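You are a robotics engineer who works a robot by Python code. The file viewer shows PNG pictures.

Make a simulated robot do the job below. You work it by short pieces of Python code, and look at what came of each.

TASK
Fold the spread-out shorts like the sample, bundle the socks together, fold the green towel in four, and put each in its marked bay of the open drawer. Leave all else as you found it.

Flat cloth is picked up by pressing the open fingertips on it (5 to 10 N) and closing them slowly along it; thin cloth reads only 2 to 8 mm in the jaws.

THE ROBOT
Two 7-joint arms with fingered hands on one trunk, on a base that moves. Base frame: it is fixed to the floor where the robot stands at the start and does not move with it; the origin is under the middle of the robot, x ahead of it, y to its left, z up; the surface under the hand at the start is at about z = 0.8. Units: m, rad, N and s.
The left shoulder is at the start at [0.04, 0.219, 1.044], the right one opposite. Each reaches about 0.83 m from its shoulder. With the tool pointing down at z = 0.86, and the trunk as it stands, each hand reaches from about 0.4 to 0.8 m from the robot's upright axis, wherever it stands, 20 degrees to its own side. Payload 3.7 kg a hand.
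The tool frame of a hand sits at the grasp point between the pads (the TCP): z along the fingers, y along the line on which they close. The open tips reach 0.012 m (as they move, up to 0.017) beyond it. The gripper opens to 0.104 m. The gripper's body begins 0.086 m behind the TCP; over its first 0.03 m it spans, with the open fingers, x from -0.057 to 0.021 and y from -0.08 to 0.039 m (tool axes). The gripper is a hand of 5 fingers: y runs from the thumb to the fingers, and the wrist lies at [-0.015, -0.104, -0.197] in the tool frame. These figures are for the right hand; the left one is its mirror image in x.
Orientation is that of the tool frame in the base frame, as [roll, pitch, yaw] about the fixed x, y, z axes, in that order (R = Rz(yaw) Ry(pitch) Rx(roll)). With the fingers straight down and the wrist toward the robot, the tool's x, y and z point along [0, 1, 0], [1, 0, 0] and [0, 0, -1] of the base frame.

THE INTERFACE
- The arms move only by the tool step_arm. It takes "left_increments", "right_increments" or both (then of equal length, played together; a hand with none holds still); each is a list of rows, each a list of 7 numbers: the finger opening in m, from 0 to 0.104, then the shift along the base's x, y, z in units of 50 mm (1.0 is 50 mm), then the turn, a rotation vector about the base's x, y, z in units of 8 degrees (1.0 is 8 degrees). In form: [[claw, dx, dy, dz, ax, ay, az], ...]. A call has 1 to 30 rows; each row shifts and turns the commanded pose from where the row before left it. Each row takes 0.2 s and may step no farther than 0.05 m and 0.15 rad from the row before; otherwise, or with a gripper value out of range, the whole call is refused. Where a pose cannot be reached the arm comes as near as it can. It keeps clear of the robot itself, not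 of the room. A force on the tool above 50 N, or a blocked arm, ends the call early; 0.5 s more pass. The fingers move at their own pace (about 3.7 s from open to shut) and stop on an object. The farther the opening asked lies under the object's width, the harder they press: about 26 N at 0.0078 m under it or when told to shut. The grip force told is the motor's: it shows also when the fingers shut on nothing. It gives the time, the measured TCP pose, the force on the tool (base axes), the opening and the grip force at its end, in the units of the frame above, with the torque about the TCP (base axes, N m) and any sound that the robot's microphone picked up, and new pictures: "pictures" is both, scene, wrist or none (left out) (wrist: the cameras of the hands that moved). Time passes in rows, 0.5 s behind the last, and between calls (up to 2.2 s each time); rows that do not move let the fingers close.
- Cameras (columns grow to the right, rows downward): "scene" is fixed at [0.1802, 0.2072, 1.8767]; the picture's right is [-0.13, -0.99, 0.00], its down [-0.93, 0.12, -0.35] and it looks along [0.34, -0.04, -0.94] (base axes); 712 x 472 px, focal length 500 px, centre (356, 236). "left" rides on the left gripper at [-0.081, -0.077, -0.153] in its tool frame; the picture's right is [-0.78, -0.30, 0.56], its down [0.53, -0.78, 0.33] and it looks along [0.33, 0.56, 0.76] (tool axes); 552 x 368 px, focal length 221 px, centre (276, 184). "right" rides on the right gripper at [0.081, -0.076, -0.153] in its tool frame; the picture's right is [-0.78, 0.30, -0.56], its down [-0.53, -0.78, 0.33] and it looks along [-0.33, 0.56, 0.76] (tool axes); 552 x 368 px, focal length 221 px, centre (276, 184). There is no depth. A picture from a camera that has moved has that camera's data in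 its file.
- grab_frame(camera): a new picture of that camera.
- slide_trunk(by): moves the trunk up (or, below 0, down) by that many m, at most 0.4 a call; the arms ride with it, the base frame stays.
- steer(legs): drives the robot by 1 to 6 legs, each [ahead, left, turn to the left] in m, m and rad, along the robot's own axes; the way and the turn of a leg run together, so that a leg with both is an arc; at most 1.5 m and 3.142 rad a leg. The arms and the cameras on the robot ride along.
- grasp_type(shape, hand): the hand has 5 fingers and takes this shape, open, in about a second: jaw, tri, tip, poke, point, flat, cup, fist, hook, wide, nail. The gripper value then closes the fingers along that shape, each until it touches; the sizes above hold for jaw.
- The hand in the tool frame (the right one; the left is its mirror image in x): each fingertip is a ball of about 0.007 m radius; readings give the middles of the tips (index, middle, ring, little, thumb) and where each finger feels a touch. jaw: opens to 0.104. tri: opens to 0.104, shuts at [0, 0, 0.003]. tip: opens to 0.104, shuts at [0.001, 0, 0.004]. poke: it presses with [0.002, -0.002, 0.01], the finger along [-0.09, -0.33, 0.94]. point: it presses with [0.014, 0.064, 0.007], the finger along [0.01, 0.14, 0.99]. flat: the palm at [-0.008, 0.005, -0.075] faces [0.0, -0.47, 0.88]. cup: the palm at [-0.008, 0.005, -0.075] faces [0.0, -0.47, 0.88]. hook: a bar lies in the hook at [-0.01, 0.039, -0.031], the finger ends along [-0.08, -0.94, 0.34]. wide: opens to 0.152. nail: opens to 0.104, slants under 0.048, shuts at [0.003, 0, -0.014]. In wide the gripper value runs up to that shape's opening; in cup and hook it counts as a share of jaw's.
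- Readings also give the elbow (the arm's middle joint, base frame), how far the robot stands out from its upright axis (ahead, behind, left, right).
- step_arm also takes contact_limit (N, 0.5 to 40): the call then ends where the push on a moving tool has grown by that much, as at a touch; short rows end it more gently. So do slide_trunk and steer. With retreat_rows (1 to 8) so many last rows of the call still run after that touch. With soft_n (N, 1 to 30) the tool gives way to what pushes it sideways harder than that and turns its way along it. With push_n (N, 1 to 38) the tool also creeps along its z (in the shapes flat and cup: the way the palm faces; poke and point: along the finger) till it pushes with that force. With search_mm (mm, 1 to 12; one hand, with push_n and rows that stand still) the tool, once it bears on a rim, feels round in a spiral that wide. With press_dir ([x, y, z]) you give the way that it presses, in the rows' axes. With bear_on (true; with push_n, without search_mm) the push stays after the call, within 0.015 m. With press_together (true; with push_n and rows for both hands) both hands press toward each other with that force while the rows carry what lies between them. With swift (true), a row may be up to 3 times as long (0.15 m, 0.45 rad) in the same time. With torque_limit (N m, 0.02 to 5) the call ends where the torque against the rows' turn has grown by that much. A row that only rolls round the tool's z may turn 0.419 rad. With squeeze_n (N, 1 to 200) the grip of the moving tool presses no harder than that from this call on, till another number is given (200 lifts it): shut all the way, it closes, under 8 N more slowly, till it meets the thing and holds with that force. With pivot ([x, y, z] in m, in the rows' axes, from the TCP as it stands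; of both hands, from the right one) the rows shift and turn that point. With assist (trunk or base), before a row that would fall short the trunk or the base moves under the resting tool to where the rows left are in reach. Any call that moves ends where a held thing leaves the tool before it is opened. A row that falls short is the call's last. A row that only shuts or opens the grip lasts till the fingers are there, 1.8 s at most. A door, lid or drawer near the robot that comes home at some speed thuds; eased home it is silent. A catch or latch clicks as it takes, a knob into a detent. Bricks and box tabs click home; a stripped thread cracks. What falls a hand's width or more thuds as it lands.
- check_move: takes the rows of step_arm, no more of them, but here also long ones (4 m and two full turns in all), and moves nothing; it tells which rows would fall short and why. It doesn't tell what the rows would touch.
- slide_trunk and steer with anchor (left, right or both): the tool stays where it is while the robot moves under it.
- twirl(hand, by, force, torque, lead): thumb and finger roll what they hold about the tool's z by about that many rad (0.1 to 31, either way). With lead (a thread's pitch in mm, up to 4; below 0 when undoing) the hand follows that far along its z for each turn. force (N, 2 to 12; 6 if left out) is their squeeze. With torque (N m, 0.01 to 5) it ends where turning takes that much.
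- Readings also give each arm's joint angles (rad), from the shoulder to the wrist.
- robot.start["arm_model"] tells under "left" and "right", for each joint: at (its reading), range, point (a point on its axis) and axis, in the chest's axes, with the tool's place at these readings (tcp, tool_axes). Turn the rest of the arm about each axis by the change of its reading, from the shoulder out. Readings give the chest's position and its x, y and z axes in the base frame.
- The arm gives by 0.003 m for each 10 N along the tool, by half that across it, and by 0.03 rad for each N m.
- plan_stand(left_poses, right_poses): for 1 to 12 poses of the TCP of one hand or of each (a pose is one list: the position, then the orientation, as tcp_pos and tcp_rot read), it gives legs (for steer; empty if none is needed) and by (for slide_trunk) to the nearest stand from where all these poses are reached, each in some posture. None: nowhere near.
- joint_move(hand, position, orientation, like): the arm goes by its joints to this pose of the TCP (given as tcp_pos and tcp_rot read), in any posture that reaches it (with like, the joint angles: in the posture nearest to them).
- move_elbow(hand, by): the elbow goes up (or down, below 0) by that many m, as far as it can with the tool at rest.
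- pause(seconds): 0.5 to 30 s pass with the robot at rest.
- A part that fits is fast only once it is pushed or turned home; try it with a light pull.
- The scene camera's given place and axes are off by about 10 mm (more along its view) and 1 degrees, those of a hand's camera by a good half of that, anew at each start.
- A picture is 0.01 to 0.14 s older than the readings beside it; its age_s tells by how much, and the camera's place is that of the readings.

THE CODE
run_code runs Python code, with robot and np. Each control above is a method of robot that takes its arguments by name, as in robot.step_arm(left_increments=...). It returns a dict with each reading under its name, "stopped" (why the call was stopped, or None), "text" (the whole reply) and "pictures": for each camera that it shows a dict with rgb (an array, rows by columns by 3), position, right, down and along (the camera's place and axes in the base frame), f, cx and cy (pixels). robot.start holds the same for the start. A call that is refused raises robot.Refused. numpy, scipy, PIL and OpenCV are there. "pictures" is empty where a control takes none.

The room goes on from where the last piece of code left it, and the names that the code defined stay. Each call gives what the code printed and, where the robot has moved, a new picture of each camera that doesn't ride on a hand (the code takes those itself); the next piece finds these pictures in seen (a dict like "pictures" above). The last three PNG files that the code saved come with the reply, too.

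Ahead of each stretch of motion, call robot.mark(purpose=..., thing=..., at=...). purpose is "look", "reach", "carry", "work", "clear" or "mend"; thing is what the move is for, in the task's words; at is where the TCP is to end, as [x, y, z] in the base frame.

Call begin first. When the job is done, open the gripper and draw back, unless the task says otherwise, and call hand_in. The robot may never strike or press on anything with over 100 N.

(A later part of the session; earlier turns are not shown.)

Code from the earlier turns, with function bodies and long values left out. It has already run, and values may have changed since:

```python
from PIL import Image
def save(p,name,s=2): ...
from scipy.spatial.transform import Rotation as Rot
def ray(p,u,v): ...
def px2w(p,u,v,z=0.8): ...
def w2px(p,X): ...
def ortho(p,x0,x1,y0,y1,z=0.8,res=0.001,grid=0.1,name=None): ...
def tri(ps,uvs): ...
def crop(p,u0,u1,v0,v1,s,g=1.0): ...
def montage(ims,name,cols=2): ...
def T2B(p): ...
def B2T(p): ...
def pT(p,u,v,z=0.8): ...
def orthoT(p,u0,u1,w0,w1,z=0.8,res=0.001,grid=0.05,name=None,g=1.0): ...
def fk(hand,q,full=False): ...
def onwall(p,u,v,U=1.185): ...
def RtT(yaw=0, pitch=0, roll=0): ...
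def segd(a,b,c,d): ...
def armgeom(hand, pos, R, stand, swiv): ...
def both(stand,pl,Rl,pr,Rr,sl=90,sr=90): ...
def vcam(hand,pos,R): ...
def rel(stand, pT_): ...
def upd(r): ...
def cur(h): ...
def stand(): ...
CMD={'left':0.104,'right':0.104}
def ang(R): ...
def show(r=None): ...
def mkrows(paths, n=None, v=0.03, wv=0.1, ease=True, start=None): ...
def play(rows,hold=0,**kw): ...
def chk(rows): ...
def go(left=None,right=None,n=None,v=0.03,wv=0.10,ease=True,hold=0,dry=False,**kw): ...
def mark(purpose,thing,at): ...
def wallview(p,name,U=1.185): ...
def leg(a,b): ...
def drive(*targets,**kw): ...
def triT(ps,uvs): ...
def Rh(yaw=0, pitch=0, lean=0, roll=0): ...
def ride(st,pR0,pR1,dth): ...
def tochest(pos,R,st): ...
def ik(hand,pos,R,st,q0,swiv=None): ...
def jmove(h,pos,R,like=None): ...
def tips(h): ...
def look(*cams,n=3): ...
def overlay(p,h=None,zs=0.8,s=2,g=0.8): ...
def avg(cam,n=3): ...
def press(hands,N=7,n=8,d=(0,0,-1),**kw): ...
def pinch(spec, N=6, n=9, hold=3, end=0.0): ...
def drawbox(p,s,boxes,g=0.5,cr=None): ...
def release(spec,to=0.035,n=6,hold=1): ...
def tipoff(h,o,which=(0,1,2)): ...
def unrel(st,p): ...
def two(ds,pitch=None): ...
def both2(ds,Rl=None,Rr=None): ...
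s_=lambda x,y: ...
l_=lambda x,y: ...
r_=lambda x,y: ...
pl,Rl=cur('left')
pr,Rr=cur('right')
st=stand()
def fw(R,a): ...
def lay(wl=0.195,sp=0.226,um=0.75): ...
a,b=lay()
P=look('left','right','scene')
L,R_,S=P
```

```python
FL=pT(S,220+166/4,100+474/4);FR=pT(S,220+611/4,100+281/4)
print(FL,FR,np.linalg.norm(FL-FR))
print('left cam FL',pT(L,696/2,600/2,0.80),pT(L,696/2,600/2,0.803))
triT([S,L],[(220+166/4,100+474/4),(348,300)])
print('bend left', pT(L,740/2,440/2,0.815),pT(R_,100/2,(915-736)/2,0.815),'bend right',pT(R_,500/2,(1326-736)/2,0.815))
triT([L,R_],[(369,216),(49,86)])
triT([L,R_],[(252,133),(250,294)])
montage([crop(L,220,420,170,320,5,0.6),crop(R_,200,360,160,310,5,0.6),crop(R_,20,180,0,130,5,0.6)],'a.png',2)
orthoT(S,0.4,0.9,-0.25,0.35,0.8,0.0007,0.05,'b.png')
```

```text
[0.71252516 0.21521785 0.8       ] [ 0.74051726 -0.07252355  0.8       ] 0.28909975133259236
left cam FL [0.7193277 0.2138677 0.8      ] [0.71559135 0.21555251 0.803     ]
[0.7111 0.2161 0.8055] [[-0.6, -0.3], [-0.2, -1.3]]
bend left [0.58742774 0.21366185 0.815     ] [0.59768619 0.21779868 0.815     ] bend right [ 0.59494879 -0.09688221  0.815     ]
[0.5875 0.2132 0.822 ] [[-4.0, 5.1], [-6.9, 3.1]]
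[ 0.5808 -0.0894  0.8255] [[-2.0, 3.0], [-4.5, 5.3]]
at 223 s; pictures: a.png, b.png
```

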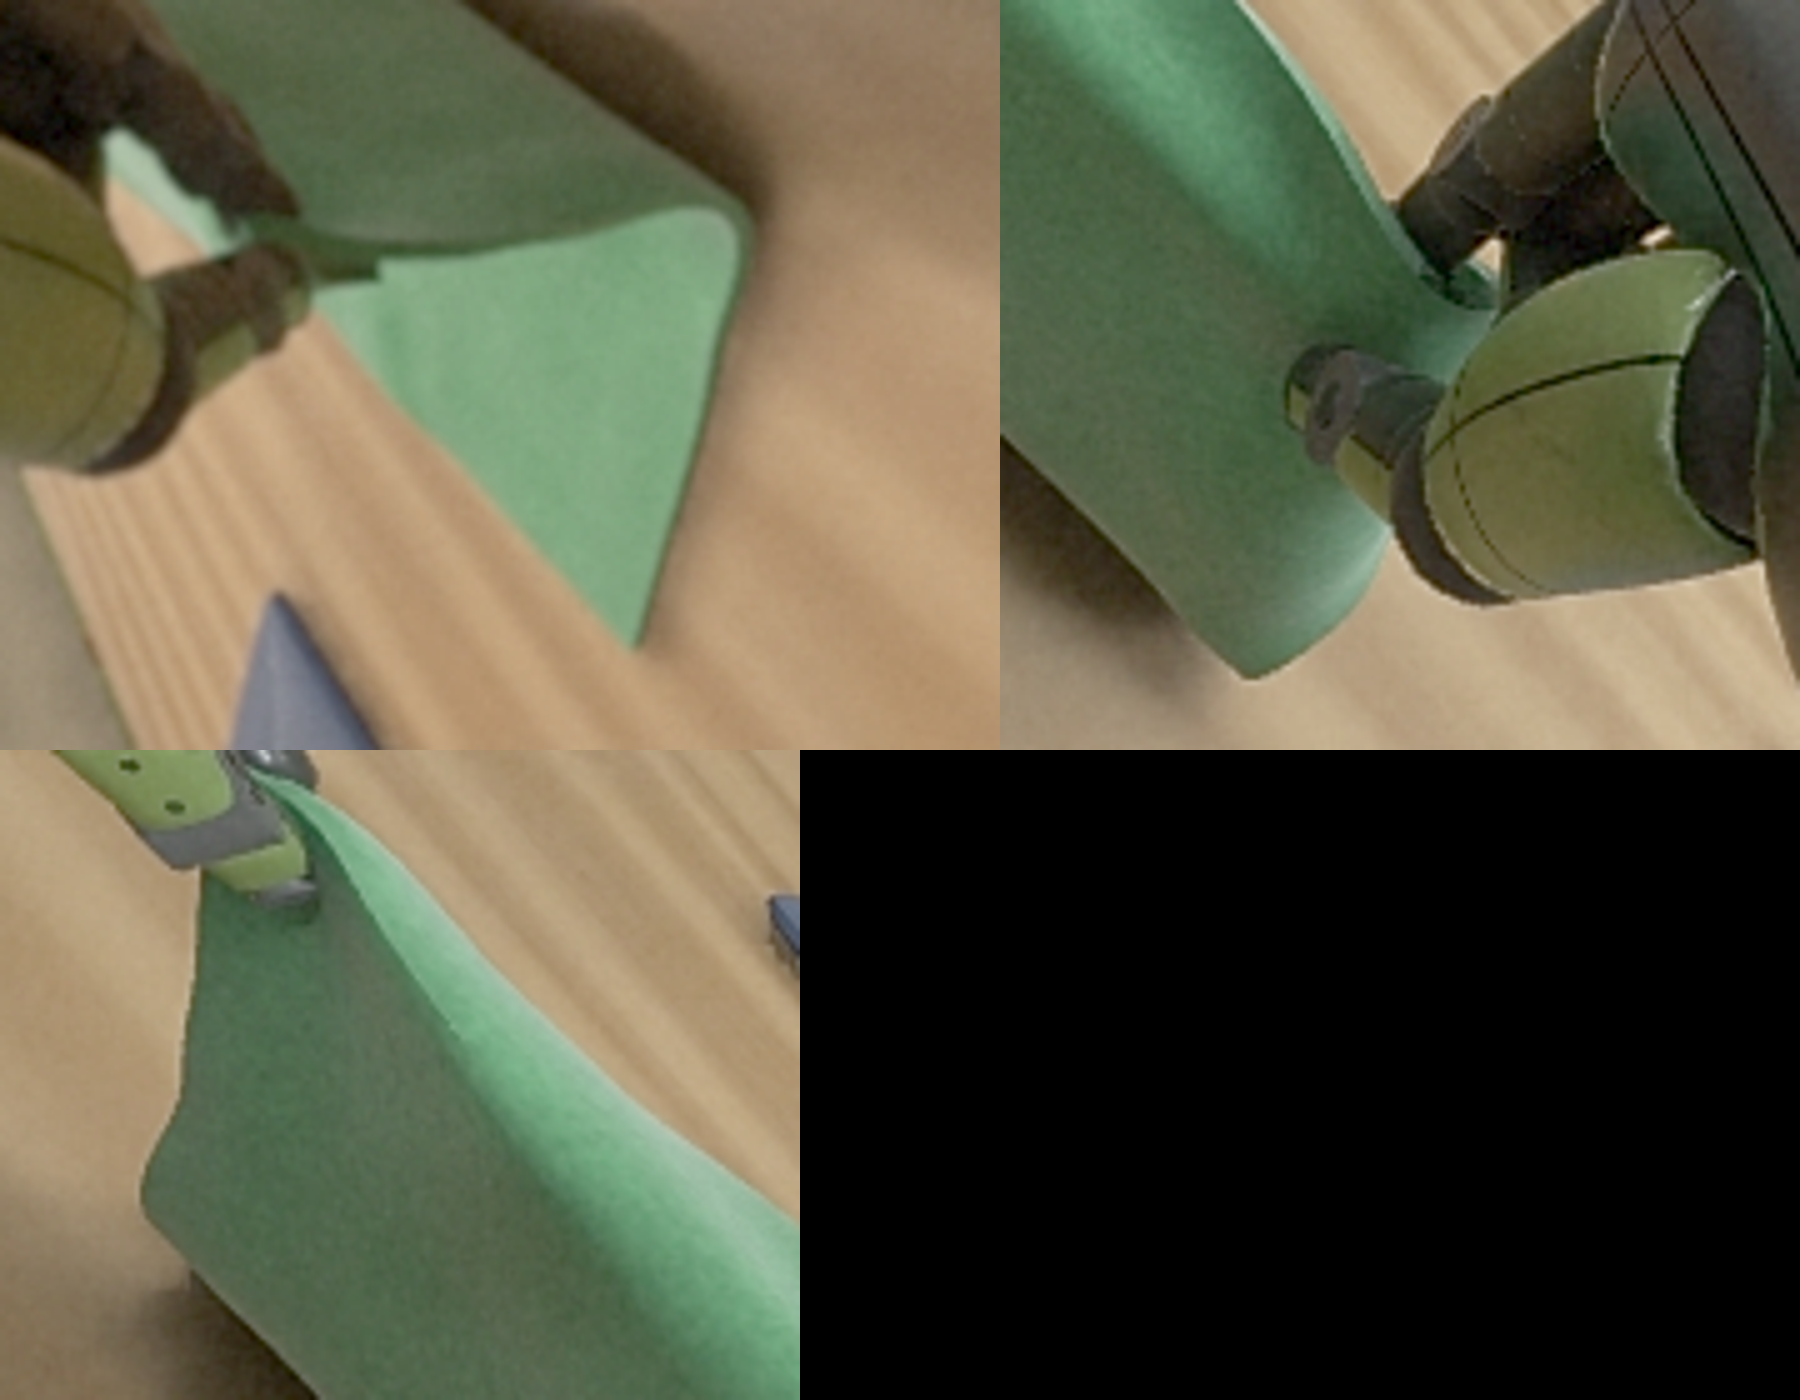

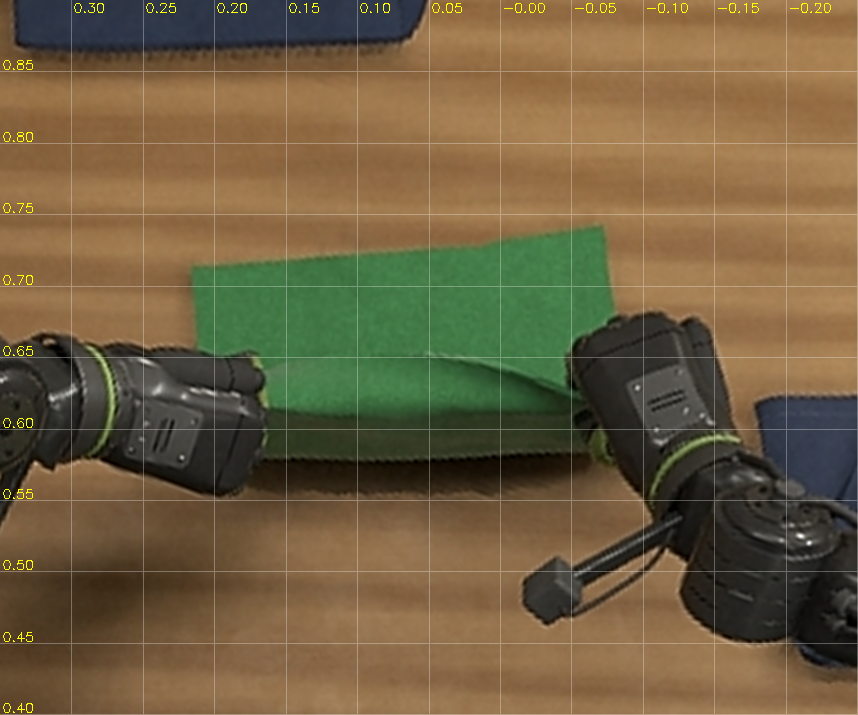

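```python
a=[((0.628,0.197,0.907),fw(Rl,20),0),((0.672,0.198,0.868),fw(Rl,16),0),((0.692,0.199,0.828),fw(Rl,14),0)]
b=[((0.640,-0.029,0.914),fw(Rr,6),0),((0.692,-0.027,0.875),fw(Rr,-2),0),((0.714,-0.025,0.835),fw(Rr,-6),0)]
for x,y in zip(a,b): print(np.round(x[0],3),both(stand(),x[0],x[1],y[0],y[1]))
rows=go(left=a,right=b,v=0.02,dry=True)
if 'every row' in chk(rows):
    mark('work','green towel',a[-1][0])
    r=play(rows);show(r)
    P=look('left','right','scene');L,R_,S=P
    montage([overlay(L,'left'),overlay(R_,'right')],'a.png',1)
    orthoT(S,0.45,0.9,-0.25,0.35,0.8,0.0006,0.05,'b.png')
```

```text
[0.628 0.197 0.907] [ 0.512 51.898  0.272  0.437 45.066  0.266  0.138]
[0.672 0.198 0.868] [ 0.576 61.507  0.249  0.518 40.568  0.261  0.139]
[0.692 0.199 0.828] [ 0.613 73.836  0.21   0.562 38.134  0.244  0.139]
11 rows: every row is in reach
left fingertips at the last pose, as now bent (base frame): [[0.627, 0.341, 0.824], [0.614, 0.354, 0.885], [0.626, 0.353, 0.897], [0.635, 0.352, 0.906], [0.632, 0.353, 0.827]]
right fingertips at the last pose, as now bent (base frame): [[0.704, 0.138, 0.833], [0.706, 0.125, 0.893], [0.713, 0.109, 0.899], [0.719, 0.099, 0.904], [0.695, 0.132, 0.834]]
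left [0.6937 0.1996 0.8266] yaw,tilt [-116.3   24.9] open 0.002 gf 26.1 F [-0.3 -1.7  0.2] elbow [0.39 0.35 1.1 ] q [ 1.18  0.16 -1.2   0.32  1.95 -1.23 -2.28]
right [ 0.7138 -0.0257  0.8352] yaw,tilt [18.3  2.8] open 0.0048 gf 26.2 F [-0.   1.1  0.5] elbow [ 0.38 -0.23  1.12] q [ 1.26  0.39 -1.61  0.99  1.18 -0.69  0.45]
stand [0.056 0.095 0.106 1.213] t 226.1
  | left joints allow a turn about the tool's z of: [0.0, -1.047]
  | right joints allow a turn about the tool's z of: [1.222, -0.698]
at 226 s; pictures: scene, a.png, b.png
```

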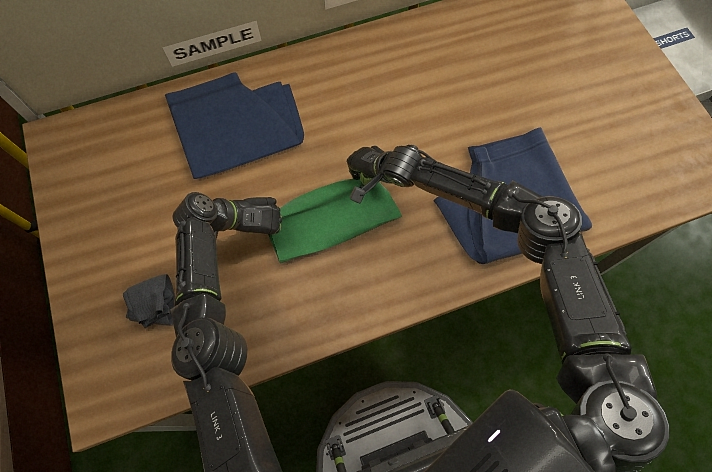

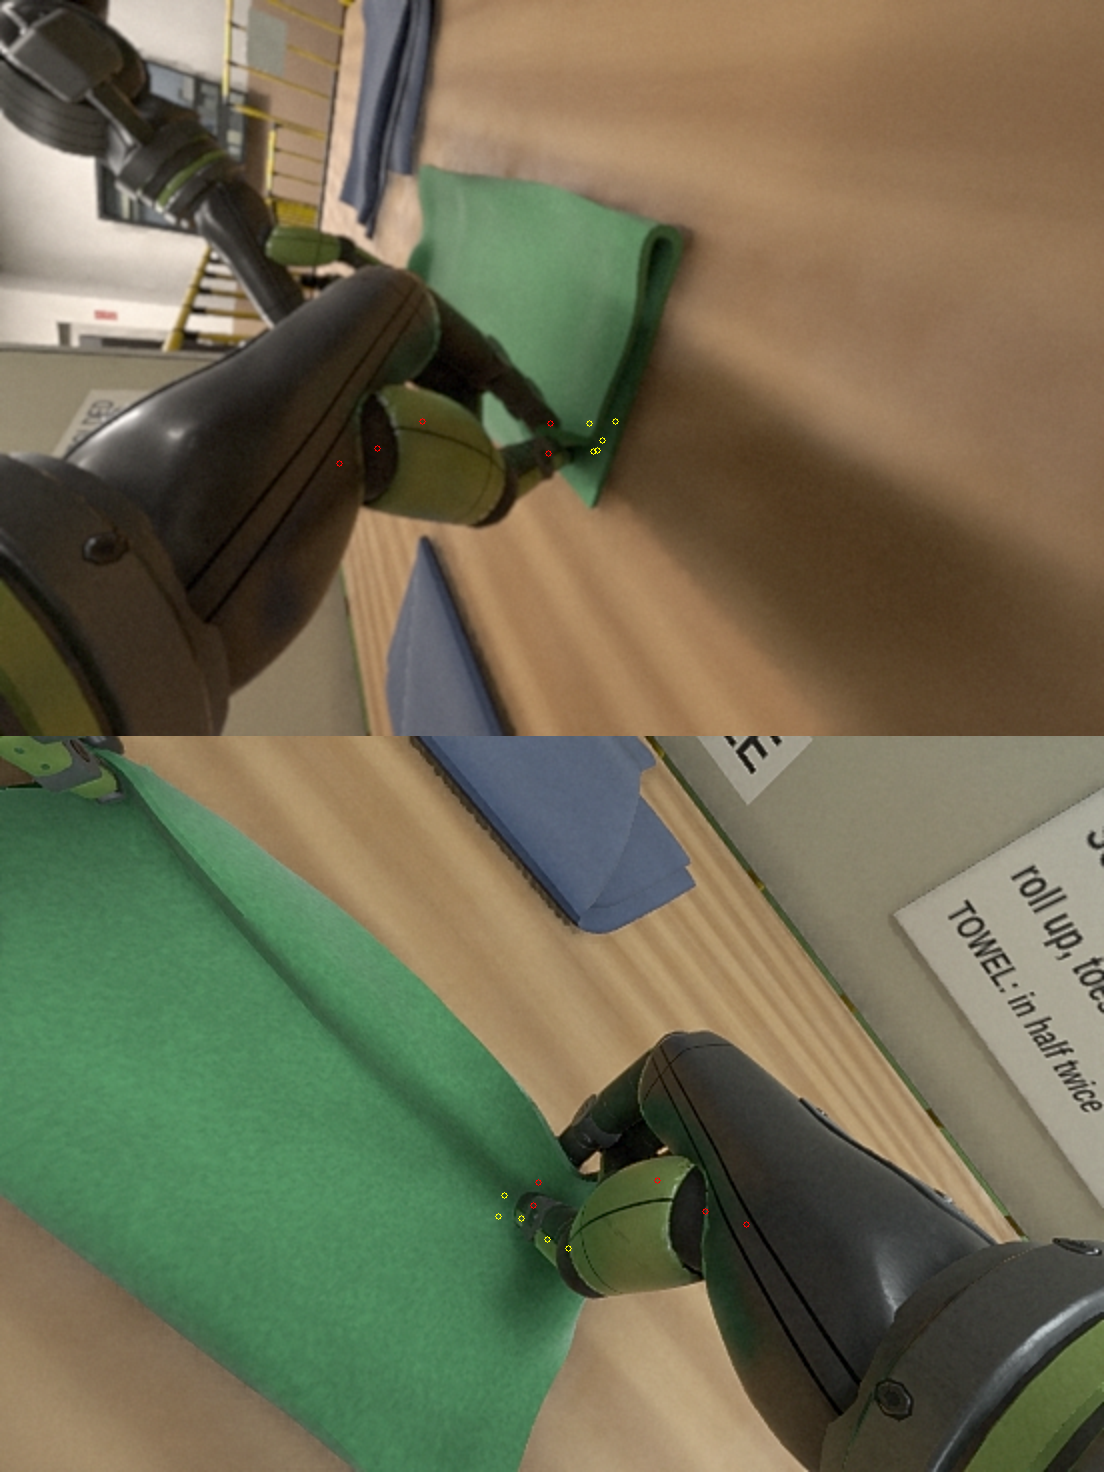

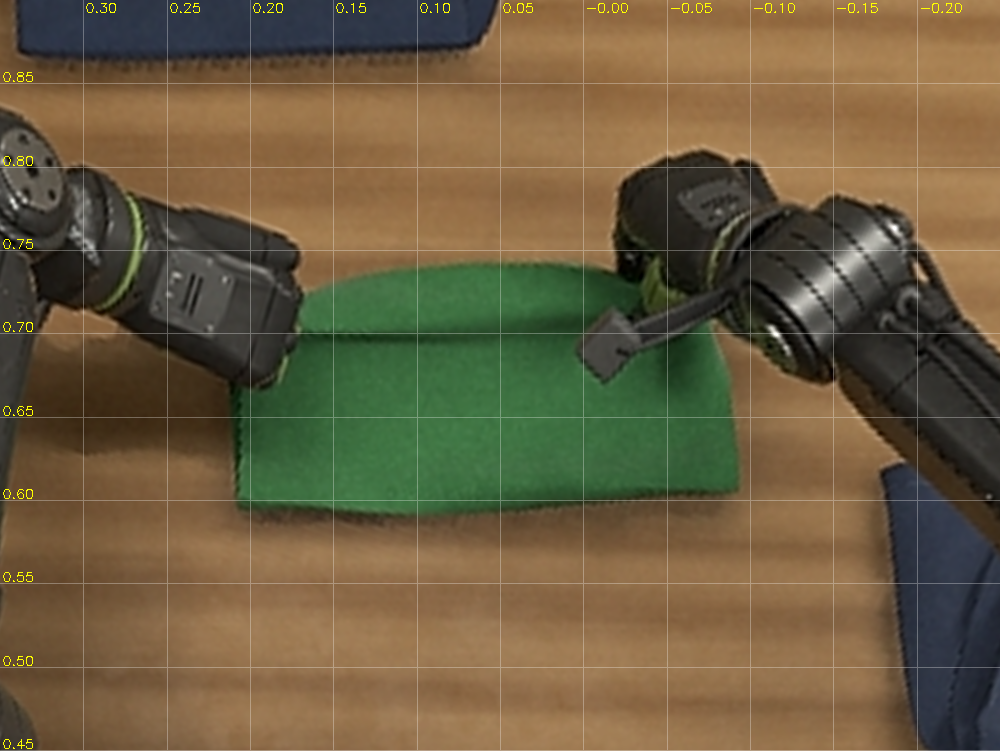

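```python
print('FL now',pT(L,595/2,505/2,0.803),'fold left',pT(L,684/2,232/2,0.803))
print('strip edge (scene, z .83)',[np.round(pT(S,*w2px(S,T2B([0.741,w,0.8])),0.83),3) for w in (0.1,0.03)])
montage([crop(L,230,380,100,270,6,0.6),crop(R_,200,360,160,330,6,0.6)],'a.png',2)
```

```text
FL now [0.71626856 0.21676987 0.803     ] fold left [0.59836139 0.20839353 0.803     ]
strip edge (scene, z .83) [array([0.727, 0.102, 0.83 ]), array([0.727, 0.034, 0.83 ])]
at 226 s; pictures: a.png
```

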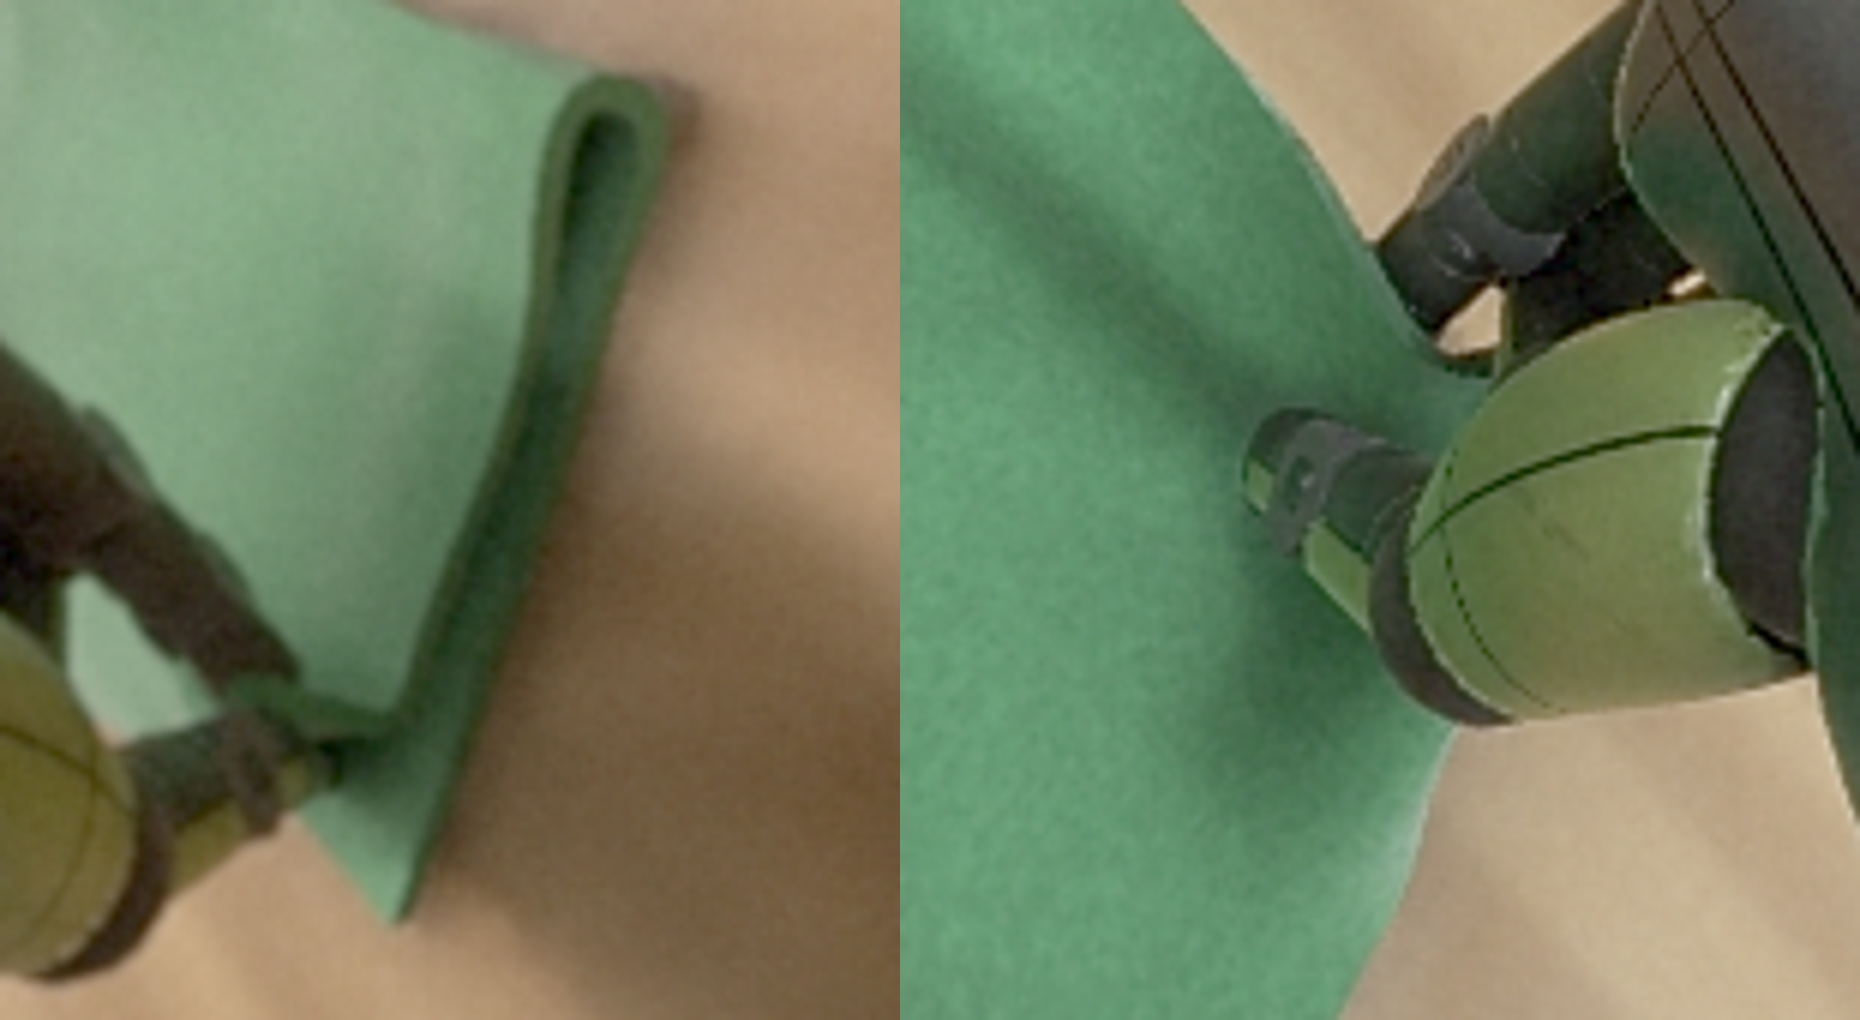

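```python
pl,Rl=cur('left');pr,Rr=cur('right')
mark('clear','green towel',(0.66,0.27,0.93))
r=release({'left':(-0.002,0.004,0.0),'right':(0.017,-0.004,-0.002)},to=0.042,n=6,hold=1)
pl2,_=cur('left');pr2,_=cur('right')
a=[(pl2+(-0.002,0.012,0.012),Rl,0.042),(pl2+(-0.02,0.04,0.06),Rl,0.042),((0.63,0.29,0.93),Rh(-85,10,8),0.042)]
b=[(pr2+(0.012,-0.02,0.006),Rr,0.042),(pr2+(0.012,-0.045,0.05),Rr,0.042),((0.70,-0.10,0.945),Rh(45,5,0),0.042)]
rows=go(left=a,right=b,v=0.022,dry=True)
if 'every row' in chk(rows):
    r=play(rows);show(r)
P=look('left','right','scene');L,R_,S=P
montage([overlay(L,'left'),overlay(R_,'right')],'a.png',1)
orthoT(S,0.45,0.9,-0.25,0.35,0.805,0.0006,0.05,'b.png')
```

```text
left [0.6921 0.2043 0.8265] yaw,tilt [-116.2   24.9] open 0.0432 gf 0.1 F [-0.3 -0.1  0.1] elbow [0.39 0.36 1.1 ] q [ 1.17  0.19 -1.2   0.37  1.94 -1.23 -2.26]
right [ 0.7313 -0.0296  0.8328] yaw,tilt [18.3  2.8] open 0.0408 gf 0.0 F [-0.2 -0.4  0.3] elbow [ 0.39 -0.21  1.12] q [ 1.25  0.33 -1.58  0.84  1.27 -0.68  0.32]
stand [0.056 0.095 0.106 1.213] t 227.9
  | left joints allow a turn about the tool's z of: [0.0, -1.047]
  | right joints allow a turn about the tool's z of: [1.047, -0.175]
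13 rows: every row is in reach
left fingertips at the last pose, as now bent (base frame): [[0.556, 0.395, 0.932], [0.546, 0.434, 0.978], [0.558, 0.444, 0.987], [0.567, 0.449, 0.995], [0.539, 0.449, 0.923]]
right fingertips at the last pose, as now bent (base frame): [[0.719, 0.083, 0.944], [0.707, 0.047, 0.992], [0.719, 0.035, 0.999], [0.727, 0.027, 1.006], [0.689, 0.035, 0.94]]
left [0.628  0.2896 0.9305] yaw,tilt [-85.   12.8] open 0.0432 gf 0.0 F [-0.2 -0.3  0.2] elbow [0.32 0.52 1.13] q [ 1.18  0.76 -1.23  1.2   2.03 -1.09 -1.34]
right [ 0.6996 -0.1002  0.9454] yaw,tilt [44.6  5.4] open 0.0408 gf 0.1 F [-0.2 -0.3  0.1] elbow [ 0.35 -0.31  1.15] q [ 1.31  0.69 -1.36  1.16  1.66 -0.83 -0.44]
stand [0.056 0.095 0.106 1.214] t 231.0
  | left joints allow a turn about the tool's z of: [1.745, -0.698]
  | right joints allow a turn about the tool's z of: [2.443, -0.698]
at 231 s; pictures: scene, a.png, b.png
```

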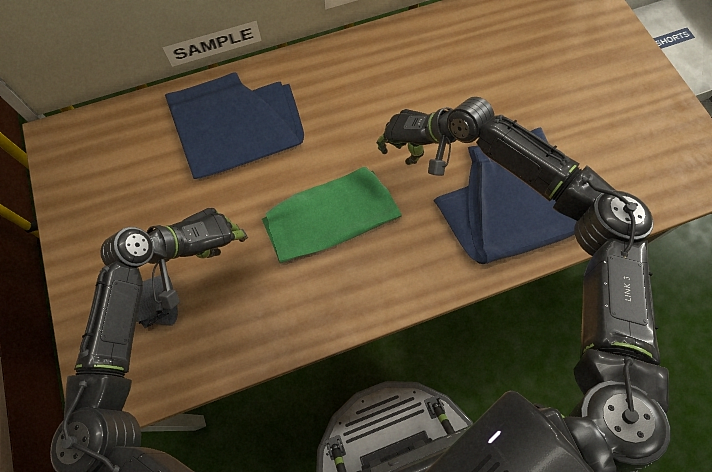

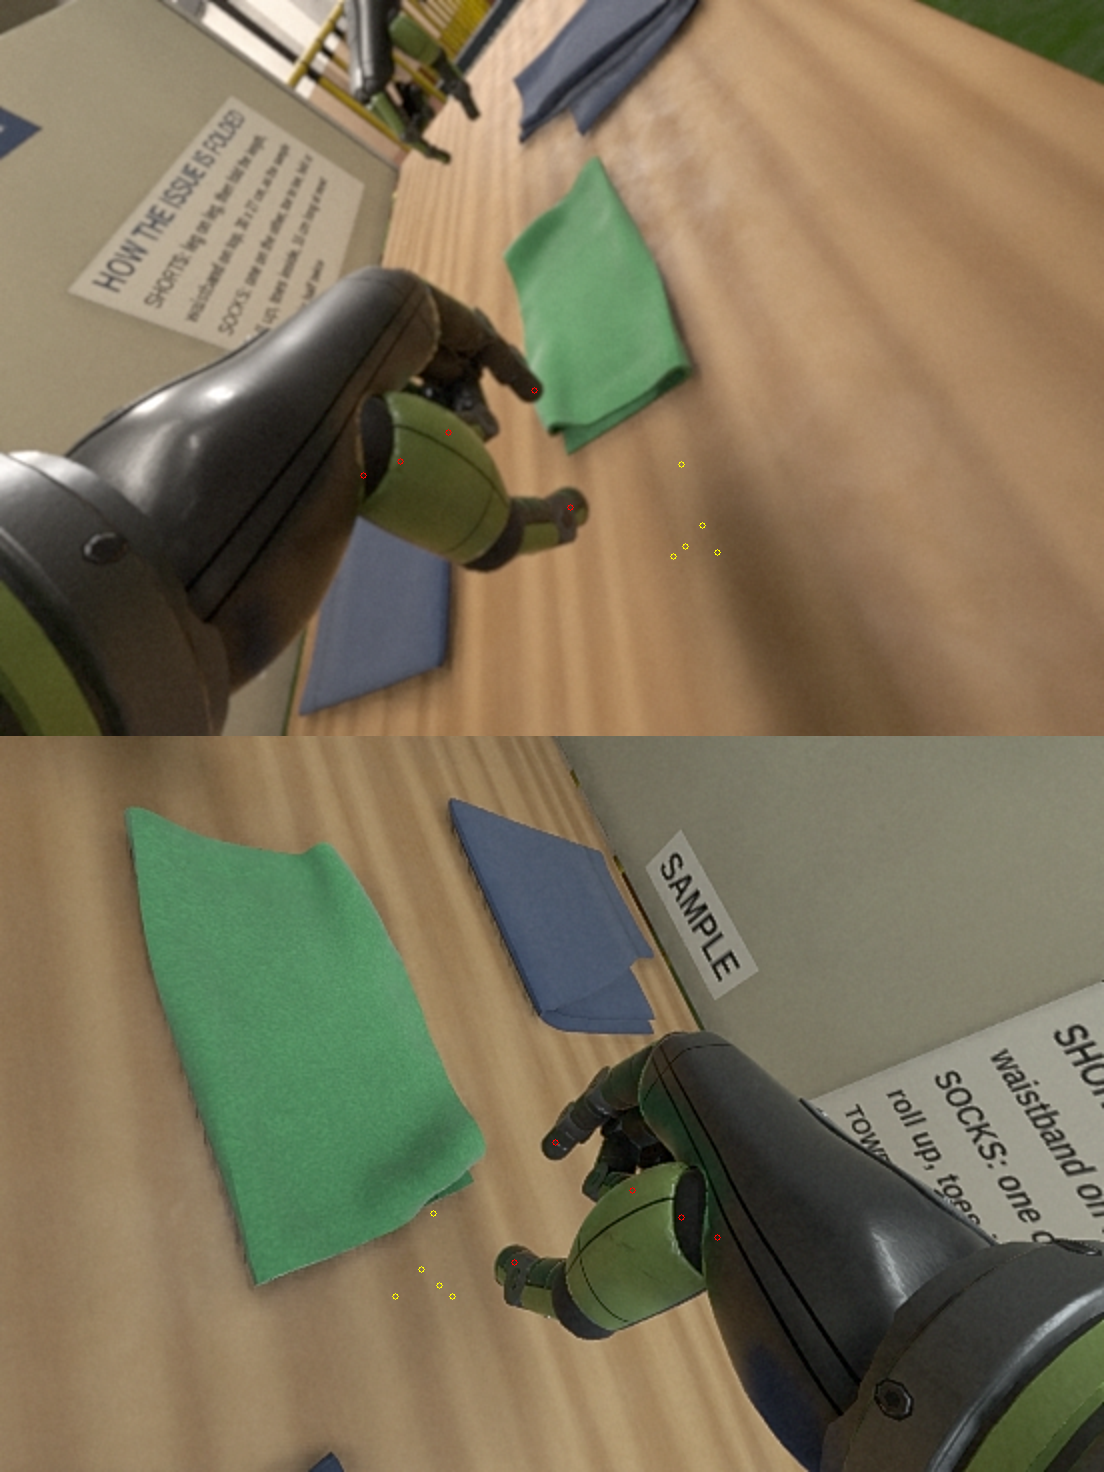

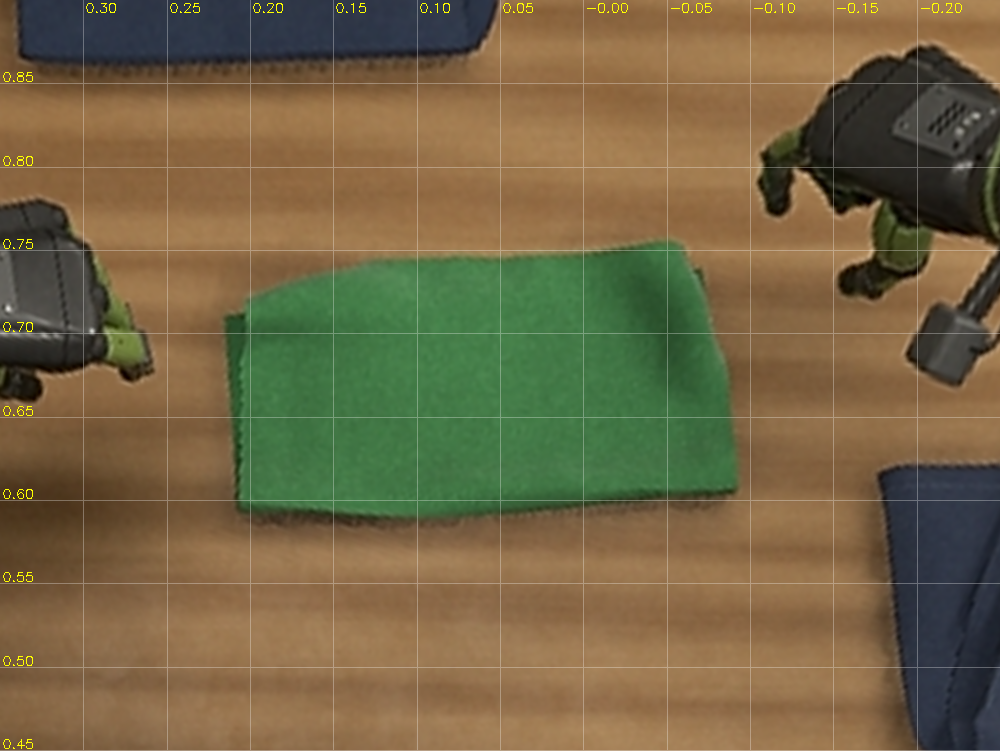

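```python
P=look('left','right','scene',n=6);L,R_,S=P
montage([crop(L,245,355,165,240,8,0.7),crop(R_,160,260,170,260,8,0.7),crop(L,240,320,70,150,8,0.7),crop(R_,50,200,25,115,6,0.7)],'a.png',2)
crop(S,250,410,155,270,8,0.7).save('b.png')
```

```text
at 231 s; pictures: a.png, b.png
```

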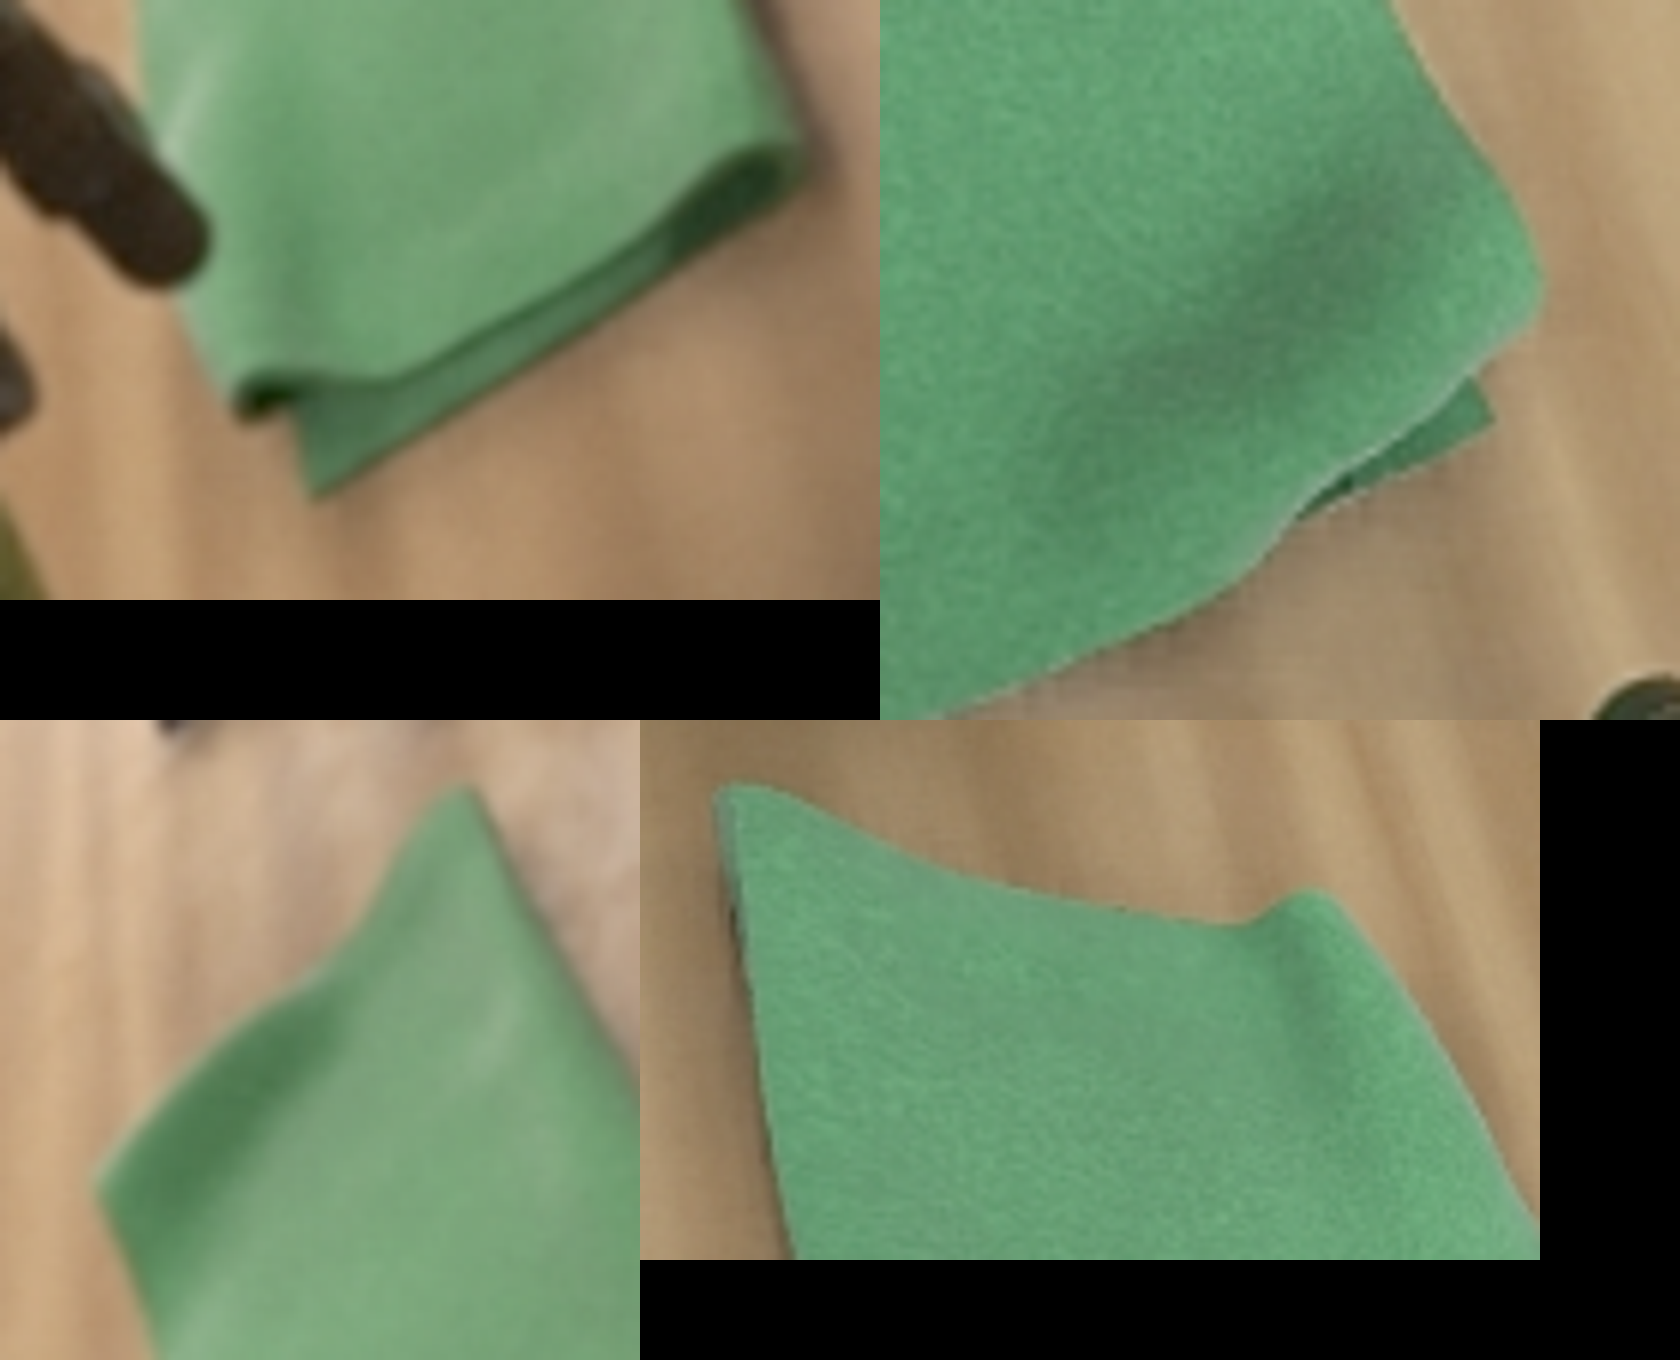

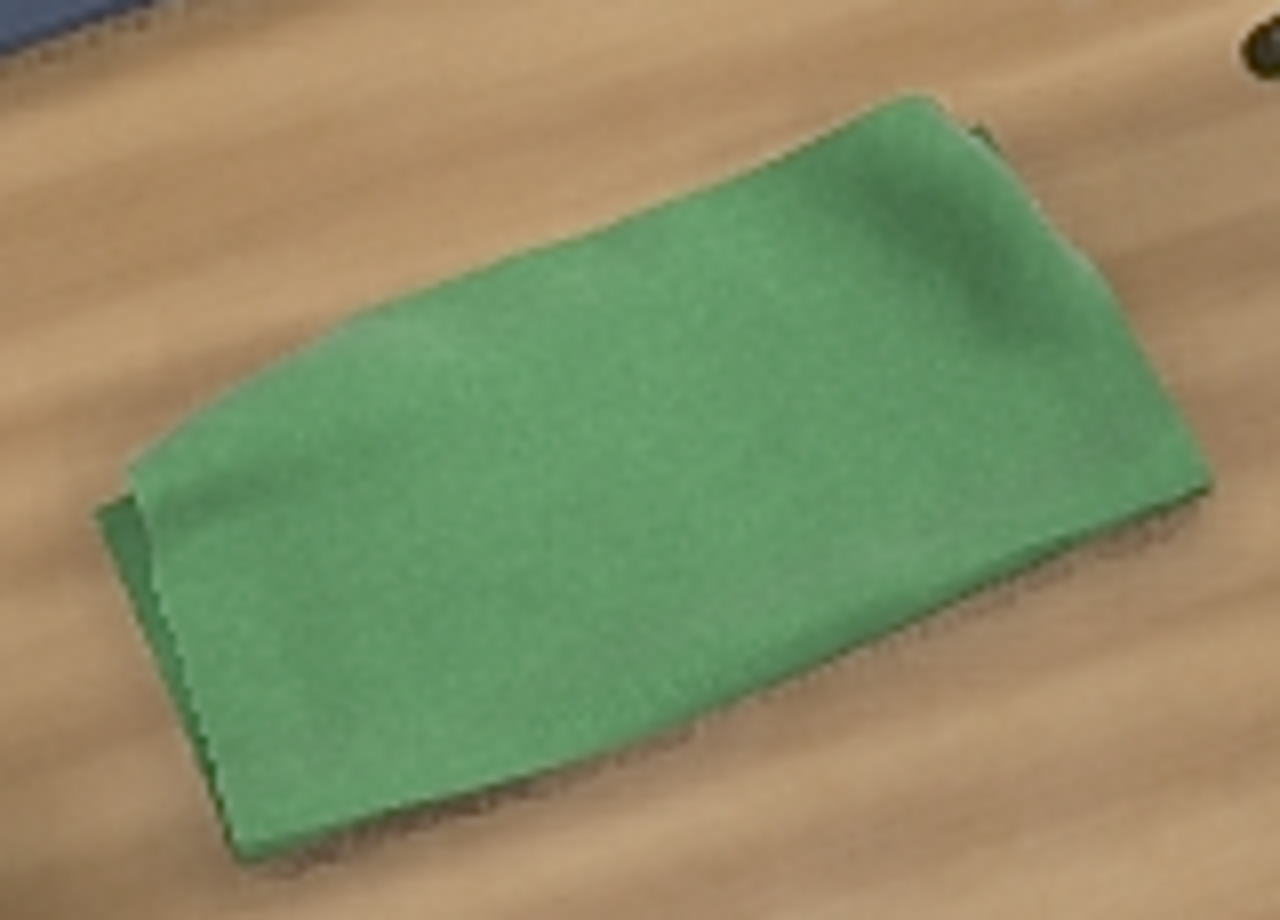

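```python
for nm,p,pts in [('R',R_,[(128/2,(812-736)/2),(255/2,(1286-736)/2),(473/2,(1184-736)/2),(484/2,(1150-736)/2),(160/2,(985-736)/2),(420/2,(1010-736)/2)]),('L',L,[(690/2,375/2),(570/2,452/2),(597/2,157/2),(506/2,258/2)])]:
    print(nm,[np.round(pT(p,*x,0.806),3).tolist() for x in pts])
montage([orthoT(R_,0.55,0.8,-0.15,0.27,0.809,0.0005,0.05),orthoT(L,0.55,0.8,-0.15,0.27,0.806,0.0005,0.05)],'a.png',1)
for s_ in [(0.13,0.24,0,1.214),(0.16,0.24,0,1.214),(0.16,0.28,0,1.214),(0.19,0.26,0,1.214)]:
    print(s_,both(s_,(0.61,0.505,0.815),Rh(-90,0,0),(0.675,0.065,0.815),Rh(95,0,0)),both(s_,(0.61,0.505,1.0),Rh(-90,0,0),(0.675,0.065,1.02),Rh(95,0,0)))
print(Rh(95,0,10))
```

```text
R [[0.609, 0.231, 0.806], [0.613, -0.085, 0.806], [0.754, -0.07, 0.806], [0.773, -0.048, 0.806], [0.604, 0.097, 0.806], [0.763, 0.079, 0.806]]
L [[0.602, 0.209, 0.806], [0.715, 0.215, 0.806], [0.608, -0.121, 0.806], [0.77, -0.096, 0.806]]
Traceback (most recent call last):
  File "code80", line 3, in <module>
    montage([orthoT(R_,0.55,0.8,-0.15,0.27,0.809,0.0005,0.05),orthoT(L,0.55,0.8,-0.15,0.27,0.806,0.0005,0.05)],'a.png',1)
    ~~~~~~~^^^^^^^^^^^^^^^^^^^^^^^^^^^^^^^^^^^^^^^^^^^^^^^^^^^^^^^^^^^^^^^^^^^^^^^^^^^^^^^^^^^^^^^^^^^^^^^^^^^^^^^^^^^^^^
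  File "code3", line 14, in montage
    W=max(sum(i.width for i in r) for r in rows);H=sum(max(i.height for i in r) for r in rows)
  File "code3", line 14, in <genexpr>
    W=max(sum(i.width for i in r) for r in rows);H=sum(max(i.height for i in r) for r in rows)
          ~~~^^^^^^^^^^^^^^^^^^^^
  File "code3", line 14, in <genexpr>
    W=max(sum(i.width for i in r) for r in rows);H=sum(max(i.height for i in r) for r in rows)
              ^^^^^^^
AttributeError: 'numpy.ndarray' object has no attribute 'width'
at 231 s; pictures: none, as the robot has not moved
```

```python
def oT(*a,**k): return Image.fromarray(np.asarray(orthoT(*a,**k)).astype(np.uint8))
montage([oT(R_,0.55,0.8,-0.15,0.27,0.813,0.0005,0.05),oT(L,0.55,0.8,-0.15,0.27,0.806,0.0005,0.05)],'a.png',1)
for s_ in [(0.13,0.24,0,1.214),(0.16,0.24,0,1.214),(0.16,0.28,0,1.214),(0.19,0.26,0,1.214)]:
    print(s_,both(s_,(0.61,0.505,0.815),Rh(-90,0,0),(0.675,0.065,0.815),Rh(95,0,0)),both(s_,(0.61,0.505,1.0),Rh(-90,0,0),(0.675,0.065,1.02),Rh(95,0,0)))
print(Rh(95,0,10))
```

```text
(0.13, 0.24, 0, 1.214) [ 0.52  64.777  0.279  0.569 67.471  0.255  0.328] [ 0.479 75.835  0.3    0.532 78.749  0.281  0.328]
(0.16, 0.24, 0, 1.214) [ 0.494 62.58   0.282  0.541 63.539  0.264  0.328] [ 0.451 74.028  0.303  0.502 75.795  0.287  0.328]
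(0.16, 0.28, 0, 1.214) [ 0.483 58.552  0.28   0.547 67.013  0.267  0.328] [ 0.439 70.35   0.291  0.509 78.976  0.291  0.328]
(0.19, 0.26, 0, 1.214) [ 0.462 58.697  0.277  0.517 62.132  0.272  0.328] [ 0.416 70.593  0.277  0.476 74.868  0.294  0.328]
[[-0.98106026 -0.08715574 -0.17298739]
 [-0.08583165  0.9961947  -0.01513444]
 [ 0.17364818 -0.         -0.98480775]]
at 231 s; pictures: a.png
```

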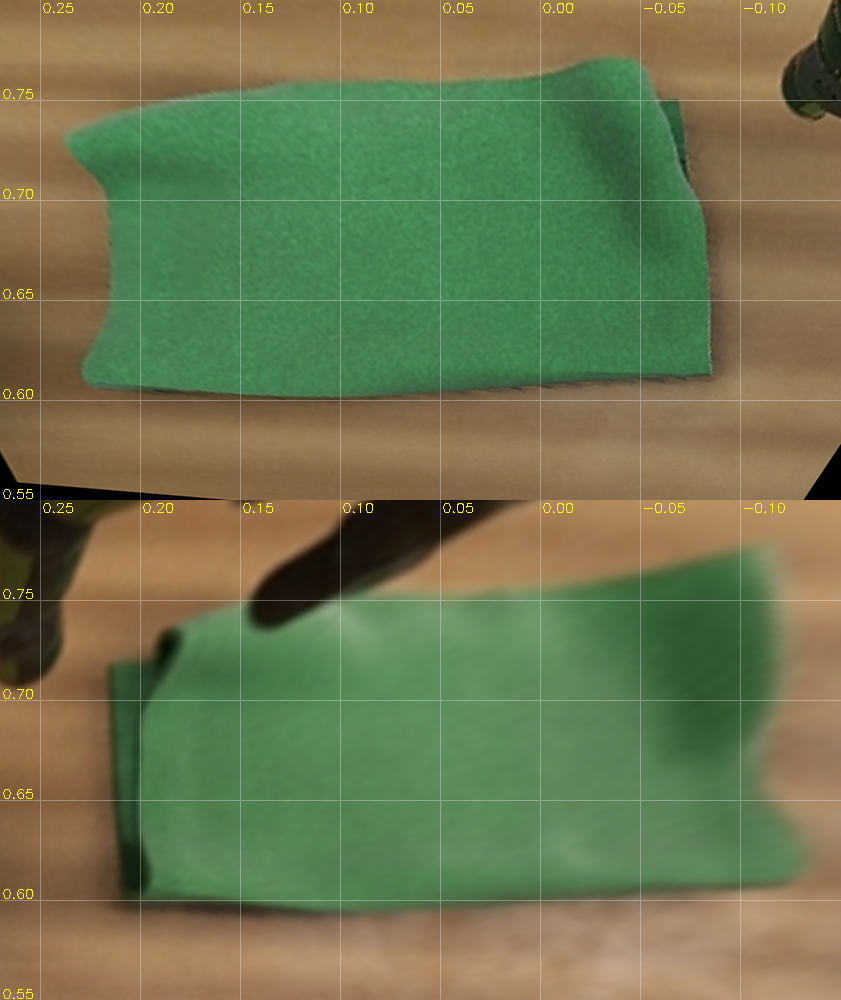

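```python
mark('reach','green towel',(0.672,0.068,0.82))
r=drive((0.16,0.24,0),anchor='both')
r=upd(robot.grasp_type(shape='jaw',hand='right'));CMD['right']=float(min(0.104,r['right_opening']));print(r['right_opening'])
b=[((0.685,0.0,0.915),Rh(78,2,0),0.052),((0.672,0.066,0.862),Rh(94,0,0),0.052)]
rows=go(right=b,v=0.025,wv=0.12,dry=True)
if 'every row' in chk(rows):
    r=play(rows,hold=1);show(r)
P=look('left','right','scene');L,R_,S=P
montage([overlay(R_,'right',0.812)],'a.png',1)
montage([oT(R_,0.55,0.8,-0.15,0.27,0.813,0.0005,0.05),oT(S,0.5,0.75,0.3,0.72,0.82,0.0005,0.05,g=0.7)],'b.png',1)
print(tips('right'))
```

```text
legs [[ 0.104  0.145 -0.002]]
left [0.6258 0.2912 0.9313] yaw,tilt [-85.   12.7] open 0.0432 gf 0.0 F [-0.2  0.   0.3] elbow [0.43 0.67 1.13] q [ 1.21  0.76 -1.44  1.78  1.66 -0.74 -0.68]
right [ 0.6987 -0.0986  0.9451] yaw,tilt [45.1  5.4] open 0.0408 gf 0.1 F [ 0.2 -0.   0.3] elbow [ 0.34 -0.26  1.17] q [ 1.19  1.16 -1.31  1.47  1.87 -0.84 -0.68]
stand [0.158 0.239 0.106 1.214] t 235.2
0.0936
11 rows: every row is in reach
right fingertips at the last pose, as now bent (base frame): [[0.617, 0.269, 0.86], [0.634, 0.274, 0.858], [0.65, 0.279, 0.861], [0.666, 0.279, 0.879], [0.657, 0.158, 0.861]]
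left [0.6259 0.2917 0.9314] yaw,tilt [-85.   12.7] open 0.0432 gf 0.1 F [-0.2  0.2  0.1] elbow [0.43 0.67 1.13] q [ 1.21  0.76 -1.44  1.78  1.66 -0.74 -0.68]
right [0.671  0.0666 0.8619] yaw,tilt [94.   0.2] open 0.0516 gf 0.1 F [ 0.1 -0.1  0. ] elbow [ 0.43 -0.17  1.11] q [ 1.15  0.71 -1.36  1.26  1.91 -1.16 -1.28]
stand [0.158 0.239 0.106 1.214] t 239.0
  | right joints allow a turn about the tool's z of: [3.84, -1.92]
[[0.6626 0.0997 0.8577]
 [0.6798 0.1001 0.8574]
 [0.696  0.103  0.8623]
 [0.7108 0.1056 0.8739]
 [0.6736 0.0326 0.8603]]
at 239 s; pictures: scene, a.png, b.png
```

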